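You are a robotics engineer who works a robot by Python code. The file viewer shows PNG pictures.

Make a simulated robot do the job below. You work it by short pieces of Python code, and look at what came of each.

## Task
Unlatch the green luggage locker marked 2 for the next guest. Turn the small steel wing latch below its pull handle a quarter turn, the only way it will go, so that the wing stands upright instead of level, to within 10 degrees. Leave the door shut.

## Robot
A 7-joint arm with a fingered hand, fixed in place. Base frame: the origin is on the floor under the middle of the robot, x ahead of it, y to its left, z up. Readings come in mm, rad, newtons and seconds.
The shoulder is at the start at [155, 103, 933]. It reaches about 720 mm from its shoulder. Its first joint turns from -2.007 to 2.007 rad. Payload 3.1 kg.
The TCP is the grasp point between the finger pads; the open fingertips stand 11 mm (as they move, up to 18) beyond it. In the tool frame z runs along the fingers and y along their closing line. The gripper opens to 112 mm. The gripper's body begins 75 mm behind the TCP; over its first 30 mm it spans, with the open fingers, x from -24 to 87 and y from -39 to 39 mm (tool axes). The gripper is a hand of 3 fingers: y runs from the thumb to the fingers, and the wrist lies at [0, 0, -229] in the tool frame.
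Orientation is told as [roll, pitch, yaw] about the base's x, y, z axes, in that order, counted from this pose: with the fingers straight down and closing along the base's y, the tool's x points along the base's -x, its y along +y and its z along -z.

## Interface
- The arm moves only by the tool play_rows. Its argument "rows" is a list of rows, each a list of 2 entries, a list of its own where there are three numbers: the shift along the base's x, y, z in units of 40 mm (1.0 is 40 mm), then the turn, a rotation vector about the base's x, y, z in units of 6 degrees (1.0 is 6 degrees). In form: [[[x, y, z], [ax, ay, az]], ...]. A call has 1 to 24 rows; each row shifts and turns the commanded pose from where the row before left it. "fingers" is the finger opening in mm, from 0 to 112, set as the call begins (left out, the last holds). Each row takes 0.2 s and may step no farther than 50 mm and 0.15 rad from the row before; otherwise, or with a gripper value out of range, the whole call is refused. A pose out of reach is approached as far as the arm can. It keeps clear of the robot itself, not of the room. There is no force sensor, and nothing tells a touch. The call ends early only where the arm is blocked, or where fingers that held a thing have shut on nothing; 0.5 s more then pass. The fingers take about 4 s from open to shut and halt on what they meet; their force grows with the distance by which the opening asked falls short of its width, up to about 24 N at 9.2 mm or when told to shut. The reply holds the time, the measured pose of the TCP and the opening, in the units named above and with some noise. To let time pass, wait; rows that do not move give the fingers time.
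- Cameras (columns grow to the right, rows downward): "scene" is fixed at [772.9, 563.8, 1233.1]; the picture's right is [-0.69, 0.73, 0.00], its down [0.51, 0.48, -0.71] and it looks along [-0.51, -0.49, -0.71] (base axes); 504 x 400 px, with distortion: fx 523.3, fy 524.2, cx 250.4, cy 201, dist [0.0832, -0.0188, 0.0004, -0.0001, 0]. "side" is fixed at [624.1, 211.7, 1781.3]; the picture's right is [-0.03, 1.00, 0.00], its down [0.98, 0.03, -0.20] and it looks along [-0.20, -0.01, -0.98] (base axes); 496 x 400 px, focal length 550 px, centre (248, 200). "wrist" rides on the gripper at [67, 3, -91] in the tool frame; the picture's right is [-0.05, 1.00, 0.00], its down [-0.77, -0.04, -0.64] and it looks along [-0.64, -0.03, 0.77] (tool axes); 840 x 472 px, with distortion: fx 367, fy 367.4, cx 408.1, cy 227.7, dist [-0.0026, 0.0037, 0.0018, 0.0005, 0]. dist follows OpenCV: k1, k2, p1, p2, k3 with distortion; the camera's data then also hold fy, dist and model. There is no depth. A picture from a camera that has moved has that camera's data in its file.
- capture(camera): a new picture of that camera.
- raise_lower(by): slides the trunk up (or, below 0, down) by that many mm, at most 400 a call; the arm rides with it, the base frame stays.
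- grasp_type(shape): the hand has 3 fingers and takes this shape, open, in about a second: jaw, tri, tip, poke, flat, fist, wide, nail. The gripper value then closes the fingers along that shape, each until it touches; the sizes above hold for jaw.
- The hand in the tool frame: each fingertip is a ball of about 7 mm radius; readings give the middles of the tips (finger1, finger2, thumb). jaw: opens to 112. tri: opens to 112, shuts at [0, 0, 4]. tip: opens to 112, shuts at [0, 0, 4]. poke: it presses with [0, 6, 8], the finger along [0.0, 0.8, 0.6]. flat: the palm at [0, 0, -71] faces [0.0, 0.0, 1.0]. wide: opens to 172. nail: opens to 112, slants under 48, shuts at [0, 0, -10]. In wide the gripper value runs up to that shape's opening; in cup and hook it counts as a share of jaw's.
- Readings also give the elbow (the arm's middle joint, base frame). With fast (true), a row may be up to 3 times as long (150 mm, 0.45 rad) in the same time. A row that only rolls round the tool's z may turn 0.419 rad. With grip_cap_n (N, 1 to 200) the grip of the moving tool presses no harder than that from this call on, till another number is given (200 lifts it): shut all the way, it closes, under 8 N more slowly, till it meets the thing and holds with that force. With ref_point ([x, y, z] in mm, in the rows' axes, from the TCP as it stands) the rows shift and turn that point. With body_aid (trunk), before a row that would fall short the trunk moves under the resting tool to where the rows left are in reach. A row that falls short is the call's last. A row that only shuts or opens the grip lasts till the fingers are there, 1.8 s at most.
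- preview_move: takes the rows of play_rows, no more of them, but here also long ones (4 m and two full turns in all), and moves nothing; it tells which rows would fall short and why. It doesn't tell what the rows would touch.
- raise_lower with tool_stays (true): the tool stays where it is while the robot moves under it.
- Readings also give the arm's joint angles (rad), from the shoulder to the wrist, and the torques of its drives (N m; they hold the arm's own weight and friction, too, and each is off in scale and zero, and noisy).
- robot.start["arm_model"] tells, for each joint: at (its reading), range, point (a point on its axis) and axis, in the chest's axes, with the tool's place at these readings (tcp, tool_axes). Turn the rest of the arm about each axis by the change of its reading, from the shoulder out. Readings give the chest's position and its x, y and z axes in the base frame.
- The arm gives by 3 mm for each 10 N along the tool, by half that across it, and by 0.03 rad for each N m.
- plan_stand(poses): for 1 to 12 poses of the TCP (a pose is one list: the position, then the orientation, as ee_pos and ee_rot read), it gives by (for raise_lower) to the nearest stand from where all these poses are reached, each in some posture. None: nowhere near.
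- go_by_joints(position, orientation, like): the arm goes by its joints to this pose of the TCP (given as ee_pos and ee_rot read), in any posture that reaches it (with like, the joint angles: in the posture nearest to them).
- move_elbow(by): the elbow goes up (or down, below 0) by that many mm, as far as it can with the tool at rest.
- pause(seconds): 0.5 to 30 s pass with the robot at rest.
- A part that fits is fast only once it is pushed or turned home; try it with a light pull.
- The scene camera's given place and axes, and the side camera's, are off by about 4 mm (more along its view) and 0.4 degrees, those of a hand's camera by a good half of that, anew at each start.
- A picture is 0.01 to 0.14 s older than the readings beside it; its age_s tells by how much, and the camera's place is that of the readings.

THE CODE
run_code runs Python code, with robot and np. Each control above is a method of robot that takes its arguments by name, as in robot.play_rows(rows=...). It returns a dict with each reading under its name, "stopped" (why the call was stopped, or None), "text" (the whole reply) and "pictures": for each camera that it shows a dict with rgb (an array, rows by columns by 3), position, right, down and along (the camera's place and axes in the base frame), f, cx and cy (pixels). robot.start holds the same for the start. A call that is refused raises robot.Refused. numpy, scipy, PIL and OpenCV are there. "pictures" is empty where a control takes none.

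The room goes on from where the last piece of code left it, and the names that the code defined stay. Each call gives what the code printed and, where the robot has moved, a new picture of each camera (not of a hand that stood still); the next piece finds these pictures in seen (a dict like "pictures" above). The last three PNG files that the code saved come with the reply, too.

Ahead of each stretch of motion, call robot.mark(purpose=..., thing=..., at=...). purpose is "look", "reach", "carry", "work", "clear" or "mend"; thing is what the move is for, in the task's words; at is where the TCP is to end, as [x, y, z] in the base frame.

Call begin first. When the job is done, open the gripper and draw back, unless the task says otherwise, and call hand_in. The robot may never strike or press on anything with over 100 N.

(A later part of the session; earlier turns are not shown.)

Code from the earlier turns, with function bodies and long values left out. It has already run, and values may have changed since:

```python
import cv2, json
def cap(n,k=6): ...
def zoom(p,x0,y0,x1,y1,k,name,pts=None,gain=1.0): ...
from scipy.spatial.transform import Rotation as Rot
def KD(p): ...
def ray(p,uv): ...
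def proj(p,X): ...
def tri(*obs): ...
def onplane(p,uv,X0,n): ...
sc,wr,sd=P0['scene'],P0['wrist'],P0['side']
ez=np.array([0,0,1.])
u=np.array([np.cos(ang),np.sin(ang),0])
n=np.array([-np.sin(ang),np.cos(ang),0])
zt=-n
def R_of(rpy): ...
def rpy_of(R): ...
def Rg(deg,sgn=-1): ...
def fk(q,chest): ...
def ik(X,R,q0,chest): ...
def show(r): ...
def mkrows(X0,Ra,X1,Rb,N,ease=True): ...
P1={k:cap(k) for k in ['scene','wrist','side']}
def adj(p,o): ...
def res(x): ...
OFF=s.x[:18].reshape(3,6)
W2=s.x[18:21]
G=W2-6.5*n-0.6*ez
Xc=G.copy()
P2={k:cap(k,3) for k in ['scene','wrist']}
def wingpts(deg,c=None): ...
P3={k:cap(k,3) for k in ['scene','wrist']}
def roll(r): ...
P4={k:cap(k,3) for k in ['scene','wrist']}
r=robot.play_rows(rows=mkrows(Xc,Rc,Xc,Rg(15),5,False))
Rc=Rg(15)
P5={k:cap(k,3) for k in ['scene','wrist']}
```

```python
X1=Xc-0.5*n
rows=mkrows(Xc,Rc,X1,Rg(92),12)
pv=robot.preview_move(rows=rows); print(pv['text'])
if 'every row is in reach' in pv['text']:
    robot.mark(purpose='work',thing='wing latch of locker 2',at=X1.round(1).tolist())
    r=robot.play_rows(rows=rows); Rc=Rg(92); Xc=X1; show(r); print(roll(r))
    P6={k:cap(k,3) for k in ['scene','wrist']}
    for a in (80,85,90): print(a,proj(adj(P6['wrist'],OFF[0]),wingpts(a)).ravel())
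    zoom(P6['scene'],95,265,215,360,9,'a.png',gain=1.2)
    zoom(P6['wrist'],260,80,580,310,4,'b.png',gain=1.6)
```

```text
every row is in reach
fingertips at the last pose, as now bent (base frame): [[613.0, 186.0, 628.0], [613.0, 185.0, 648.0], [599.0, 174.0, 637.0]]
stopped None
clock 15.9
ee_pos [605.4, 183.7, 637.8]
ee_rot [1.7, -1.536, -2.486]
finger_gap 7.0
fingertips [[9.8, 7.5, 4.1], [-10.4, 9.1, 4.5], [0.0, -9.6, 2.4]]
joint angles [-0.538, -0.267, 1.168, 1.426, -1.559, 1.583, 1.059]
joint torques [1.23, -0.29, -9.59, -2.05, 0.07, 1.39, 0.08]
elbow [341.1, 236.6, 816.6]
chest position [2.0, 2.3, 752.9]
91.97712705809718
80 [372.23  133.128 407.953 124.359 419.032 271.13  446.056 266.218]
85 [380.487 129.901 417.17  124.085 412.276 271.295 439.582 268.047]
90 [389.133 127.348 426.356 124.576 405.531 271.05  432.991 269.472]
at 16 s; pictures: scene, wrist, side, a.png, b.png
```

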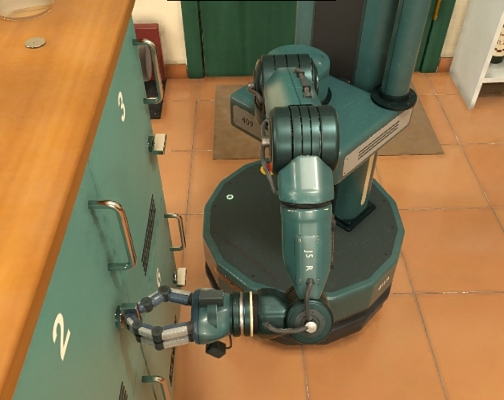

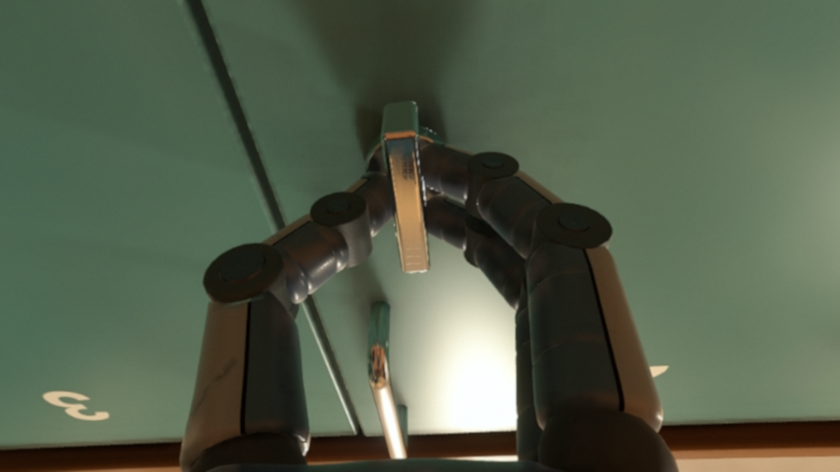

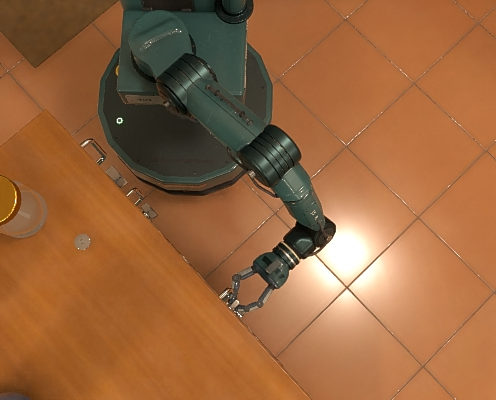

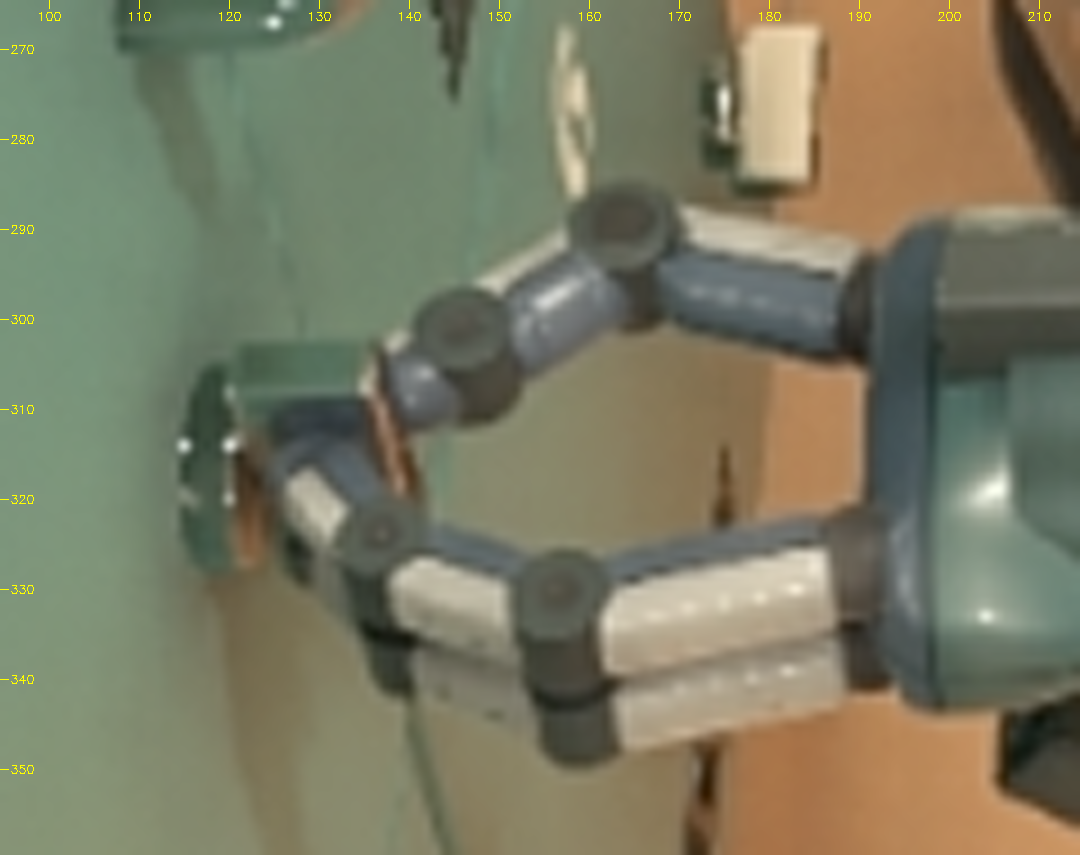

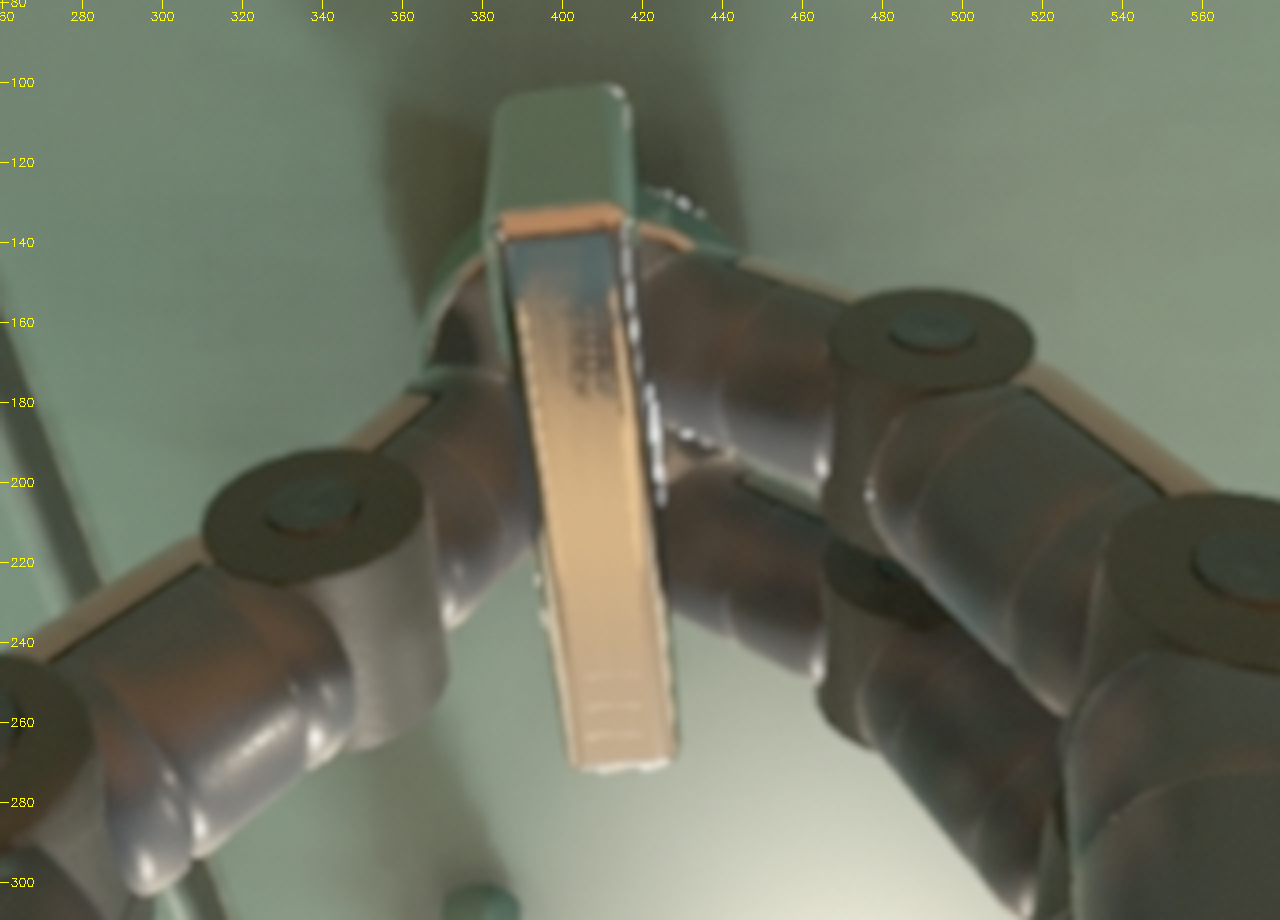

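```python
def shift(a,b,box):
    x0,y0,x1,y1=box
    g=lambda p:cv2.cvtColor(p['rgb'][y0:y1,x0:x1],cv2.COLOR_RGB2GRAY).astype(np.float32)
    c,w=cv2.findTransformECC(g(a),g(b),np.eye(2,3,dtype=np.float32),cv2.MOTION_TRANSLATION);return w[:,2],c
for P in (P1,P2,P3,P5,P6): print(shift(sc,P['scene'],(100,196,140,272)),shift(sc,P['scene'],(45,305,78,368)),shift(sc,P['scene'],(112,85,132,128)))
```

```text
(array([-0.125, -0.049], dtype=float32), 0.9752860817391511) (array([ 0.008, -0.01 ], dtype=float32), 0.999921336406176) (array([ 0.   , -0.018], dtype=float32), 0.9998325234127682)
(array([-0.196, -0.064], dtype=float32), 0.9236383004582979) (array([ 0.005, -0.016], dtype=float32), 0.9998896582621957) (array([-0.014, -0.008], dtype=float32), 0.9993662252954099)
(array([ 0.348, -0.019], dtype=float32), 0.8696319210456817) (array([ 0.407, -0.004], dtype=float32), 0.9674848584091101) (array([-0.009, -0.022], dtype=float32), 0.9996945253470578)
(array([ 0.224, -0.003], dtype=float32), 0.905503116987047) (array([0.304, 0.013], dtype=float32), 0.9811980908474387) (array([-0.01 , -0.027], dtype=float32), 0.999724366631275)
(array([ 0.698, -0.053], dtype=float32), 0.927757001474555) (array([ 0.656, -0.065], dtype=float32), 0.9982348542776575) (array([-0.012, -0.015], dtype=float32), 0.9997698642056647)
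at 16 s; pictures: none, as the robot has not moved
```

```python
X1=Xc-1.5*n
robot.mark(purpose='work',thing='door of locker 2',at=X1.round(1).tolist())
r=robot.play_rows(rows=mkrows(Xc,Rc,X1,Rc,1)); Xc=X1; show(r)
Xout=Xc+110*n
robot.mark(purpose='clear',thing='wing latch of locker 2',at=Xout.round(1).tolist())
r=robot.play_rows(rows=[[[0,0,0],[0,0,0]]],fingers=36); show(r)
P7={k:cap(k,3) for k in ['scene','wrist']}
print(shift(sc,P7['scene'],(100,196,140,272)),shift(sc,P7['scene'],(45,305,78,368)))
```

```text
stopped None
clock 16.4
ee_pos [605.9, 182.7, 636.9]
ee_rot [1.702, -1.536, -2.487]
finger_gap 7.0
fingertips [[9.8, 7.5, 4.1], [-10.4, 9.1, 4.5], [0.0, -9.6, 2.4]]
joint angles [-0.534, -0.267, 1.168, 1.426, -1.562, 1.581, 1.059]
joint torques [1.65, 0.53, -9.94, -1.92, -0.14, 1.3, 0.07]
elbow [343.5, 236.0, 815.1]
chest position [1.9, 2.3, 752.9]
stopped None
clock 17.6
ee_pos [605.1, 181.6, 636.8]
ee_rot [1.713, -1.541, -2.5]
finger_gap 36.4
fingertips [[9.4, 24.0, 3.8], [-10.0, 24.4, 3.9], [0.7, -25.1, 3.1]]
joint angles [-0.534, -0.265, 1.168, 1.426, -1.56, 1.581, 1.056]
joint torques [0.17, -0.49, -9.25, -2.18, -0.42, 0.56, -0.01]
elbow [340.9, 236.4, 816.9]
chest position [1.5, 2.0, 753.0]
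(array([-0.208, -0.039], dtype=float32), 0.9183283671726435) (array([0.006, 0.012], dtype=float32), 0.9998426852113862)
at 18 s; pictures: scene, wrist, side
```

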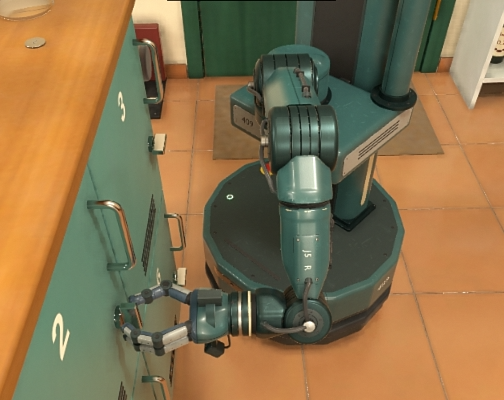

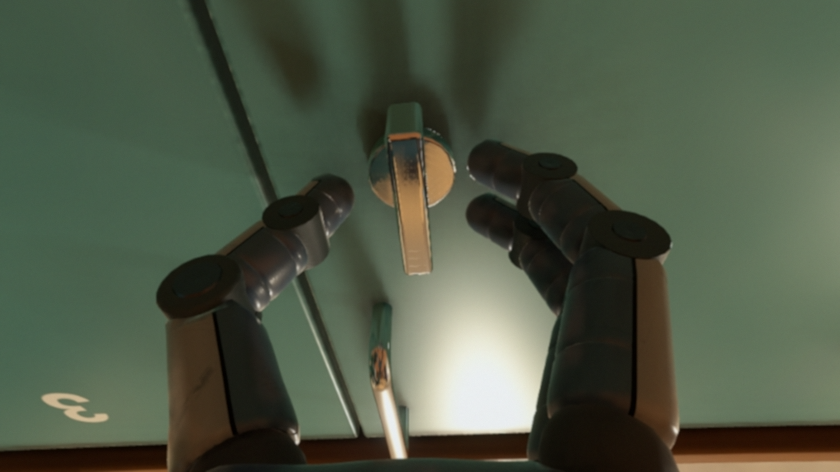

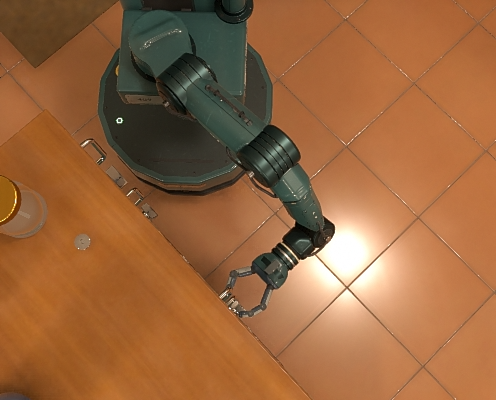

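```python
rows=mkrows(Xc,Rc,Xout,Rc,10)
pv=robot.preview_move(rows=rows); print(pv['text'])
if 'every row is in reach' in pv['text']:
    robot.mark(purpose='clear',thing='wing latch of locker 2',at=Xout.round(1).tolist())
    r=robot.play_rows(rows=rows,fingers=112); Xc=Xout; show(r)
    P8={k:cap(k,4) for k in ['scene','wrist']}
    print(shift(sc,P8['scene'],(100,196,140,272)),shift(sc,P8['scene'],(45,305,78,368)))
    zoom(P8['wrist'],340,10,470,160,7,'a.png',pts=proj(adj(P8['wrist'],OFF[0]),wingpts(90)),gain=1.5)
    zoom(P8['scene'],40,180,200,380,5,'b.png')
```

```text
every row is in reach
fingertips at the last pose, as now bent (base frame): [[548.0, 274.0, 628.0], [547.0, 274.0, 648.0], [512.0, 240.0, 637.0]]
stopped None
clock 20.0
ee_pos [527.0, 260.0, 637.5]
ee_rot [1.715, -1.543, -2.499]
finger_gap 111.8
fingertips [[9.4, 62.9, 5.3], [-9.7, 63.0, 4.1], [0.0, -64.0, 3.8]]
joint angles [-0.705, -0.323, 1.19, 1.372, -1.368, 1.705, 1.035]
joint torques [0.35, -0.12, -9.11, -2.33, -0.51, 0.56, -0.04]
elbow [284.3, 289.5, 810.5]
chest position [0.4, 2.9, 752.9]
(array([-0.09 , -0.078], dtype=float32), 0.9711558901199561) (array([ 0.007, -0.007], dtype=float32), 0.9999190385163611)
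at 20 s; pictures: scene, wrist, side, a.png, b.png
```

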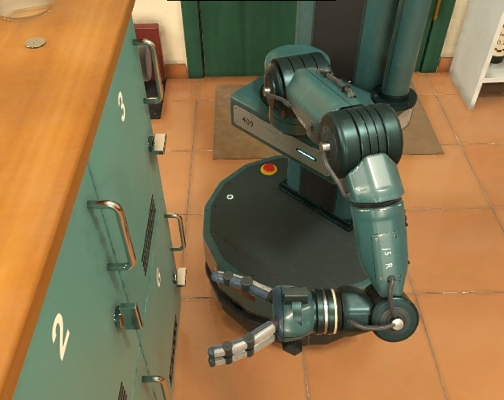

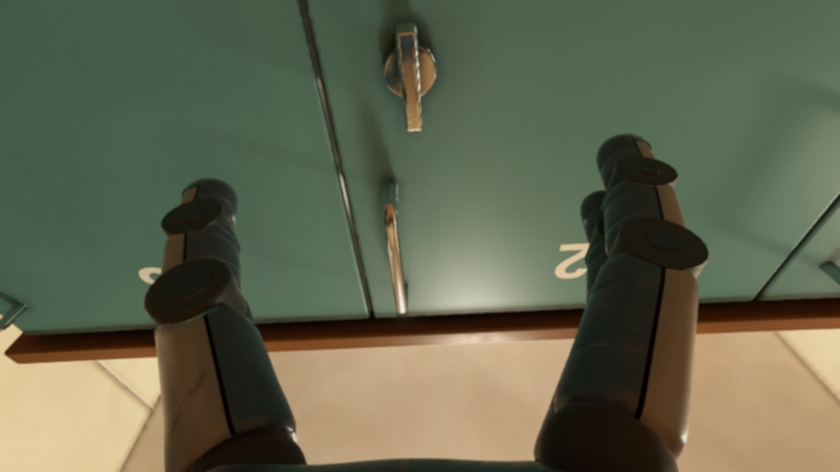

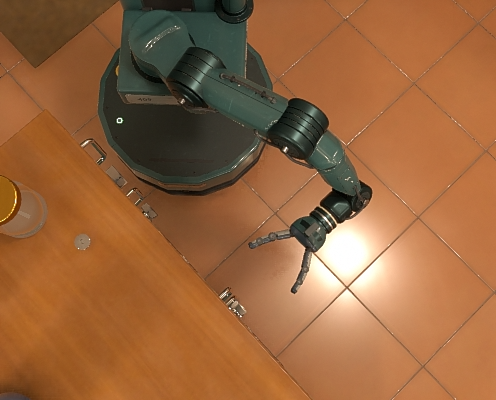

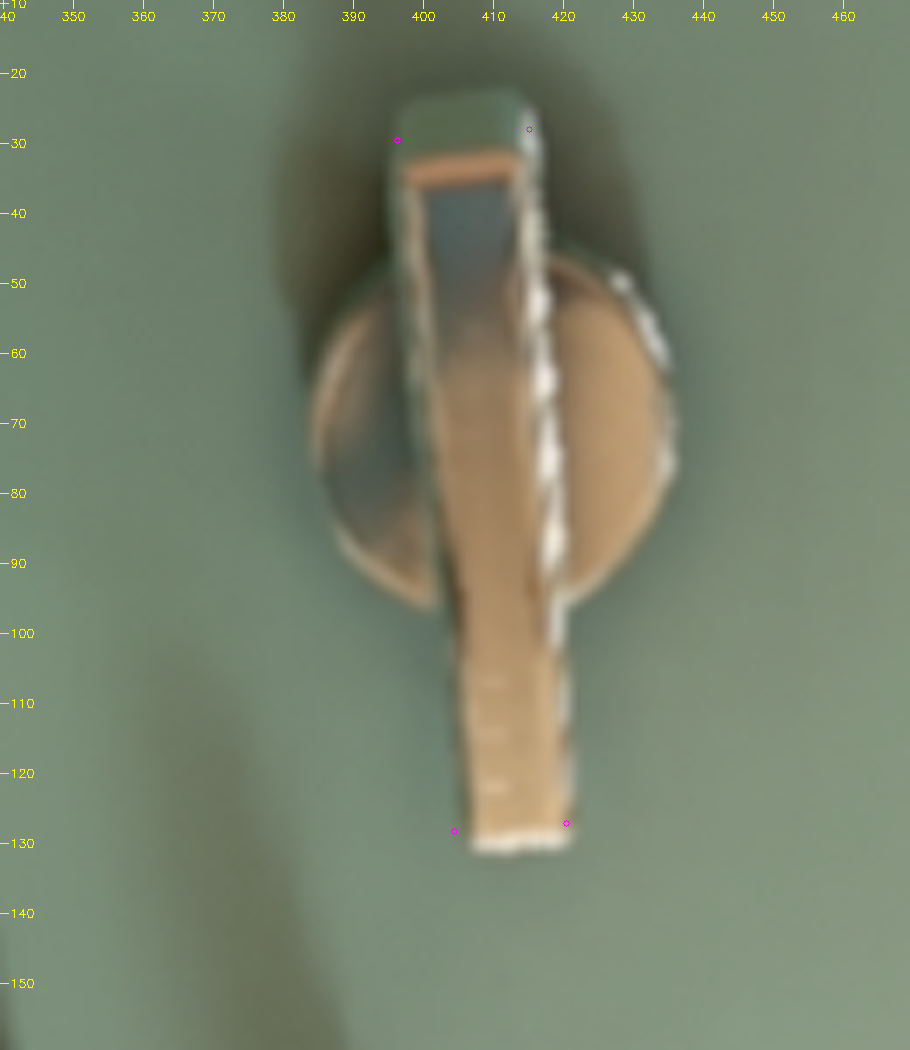

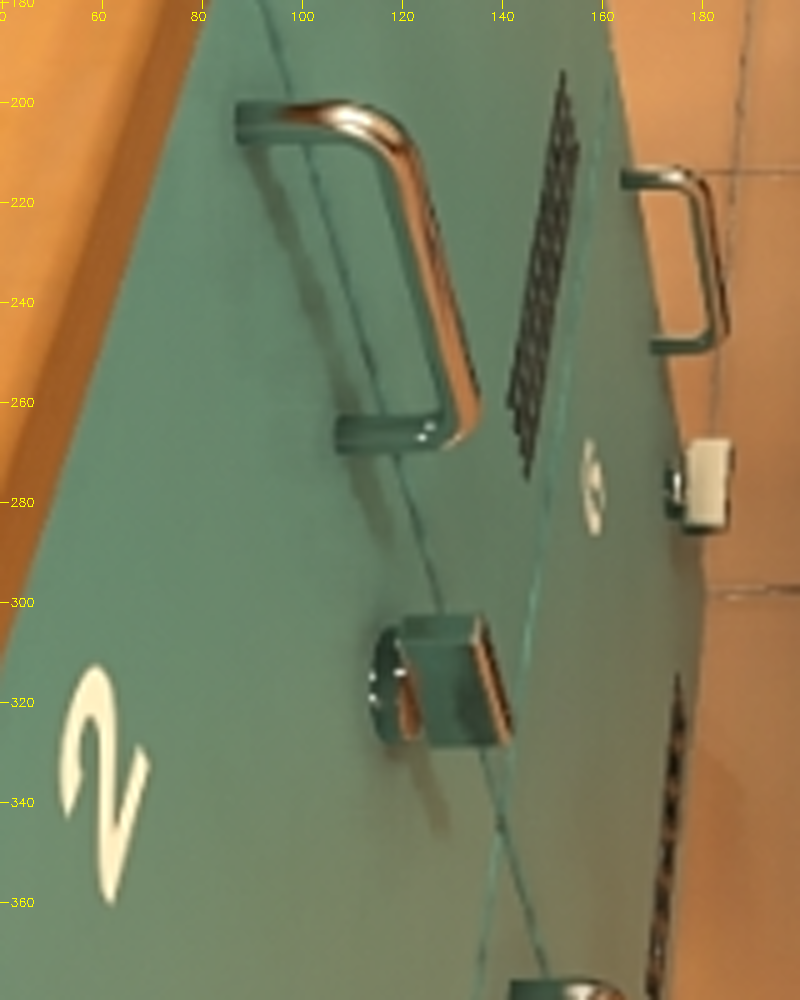

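Request:
hand_in()

```text
Handed in.
```

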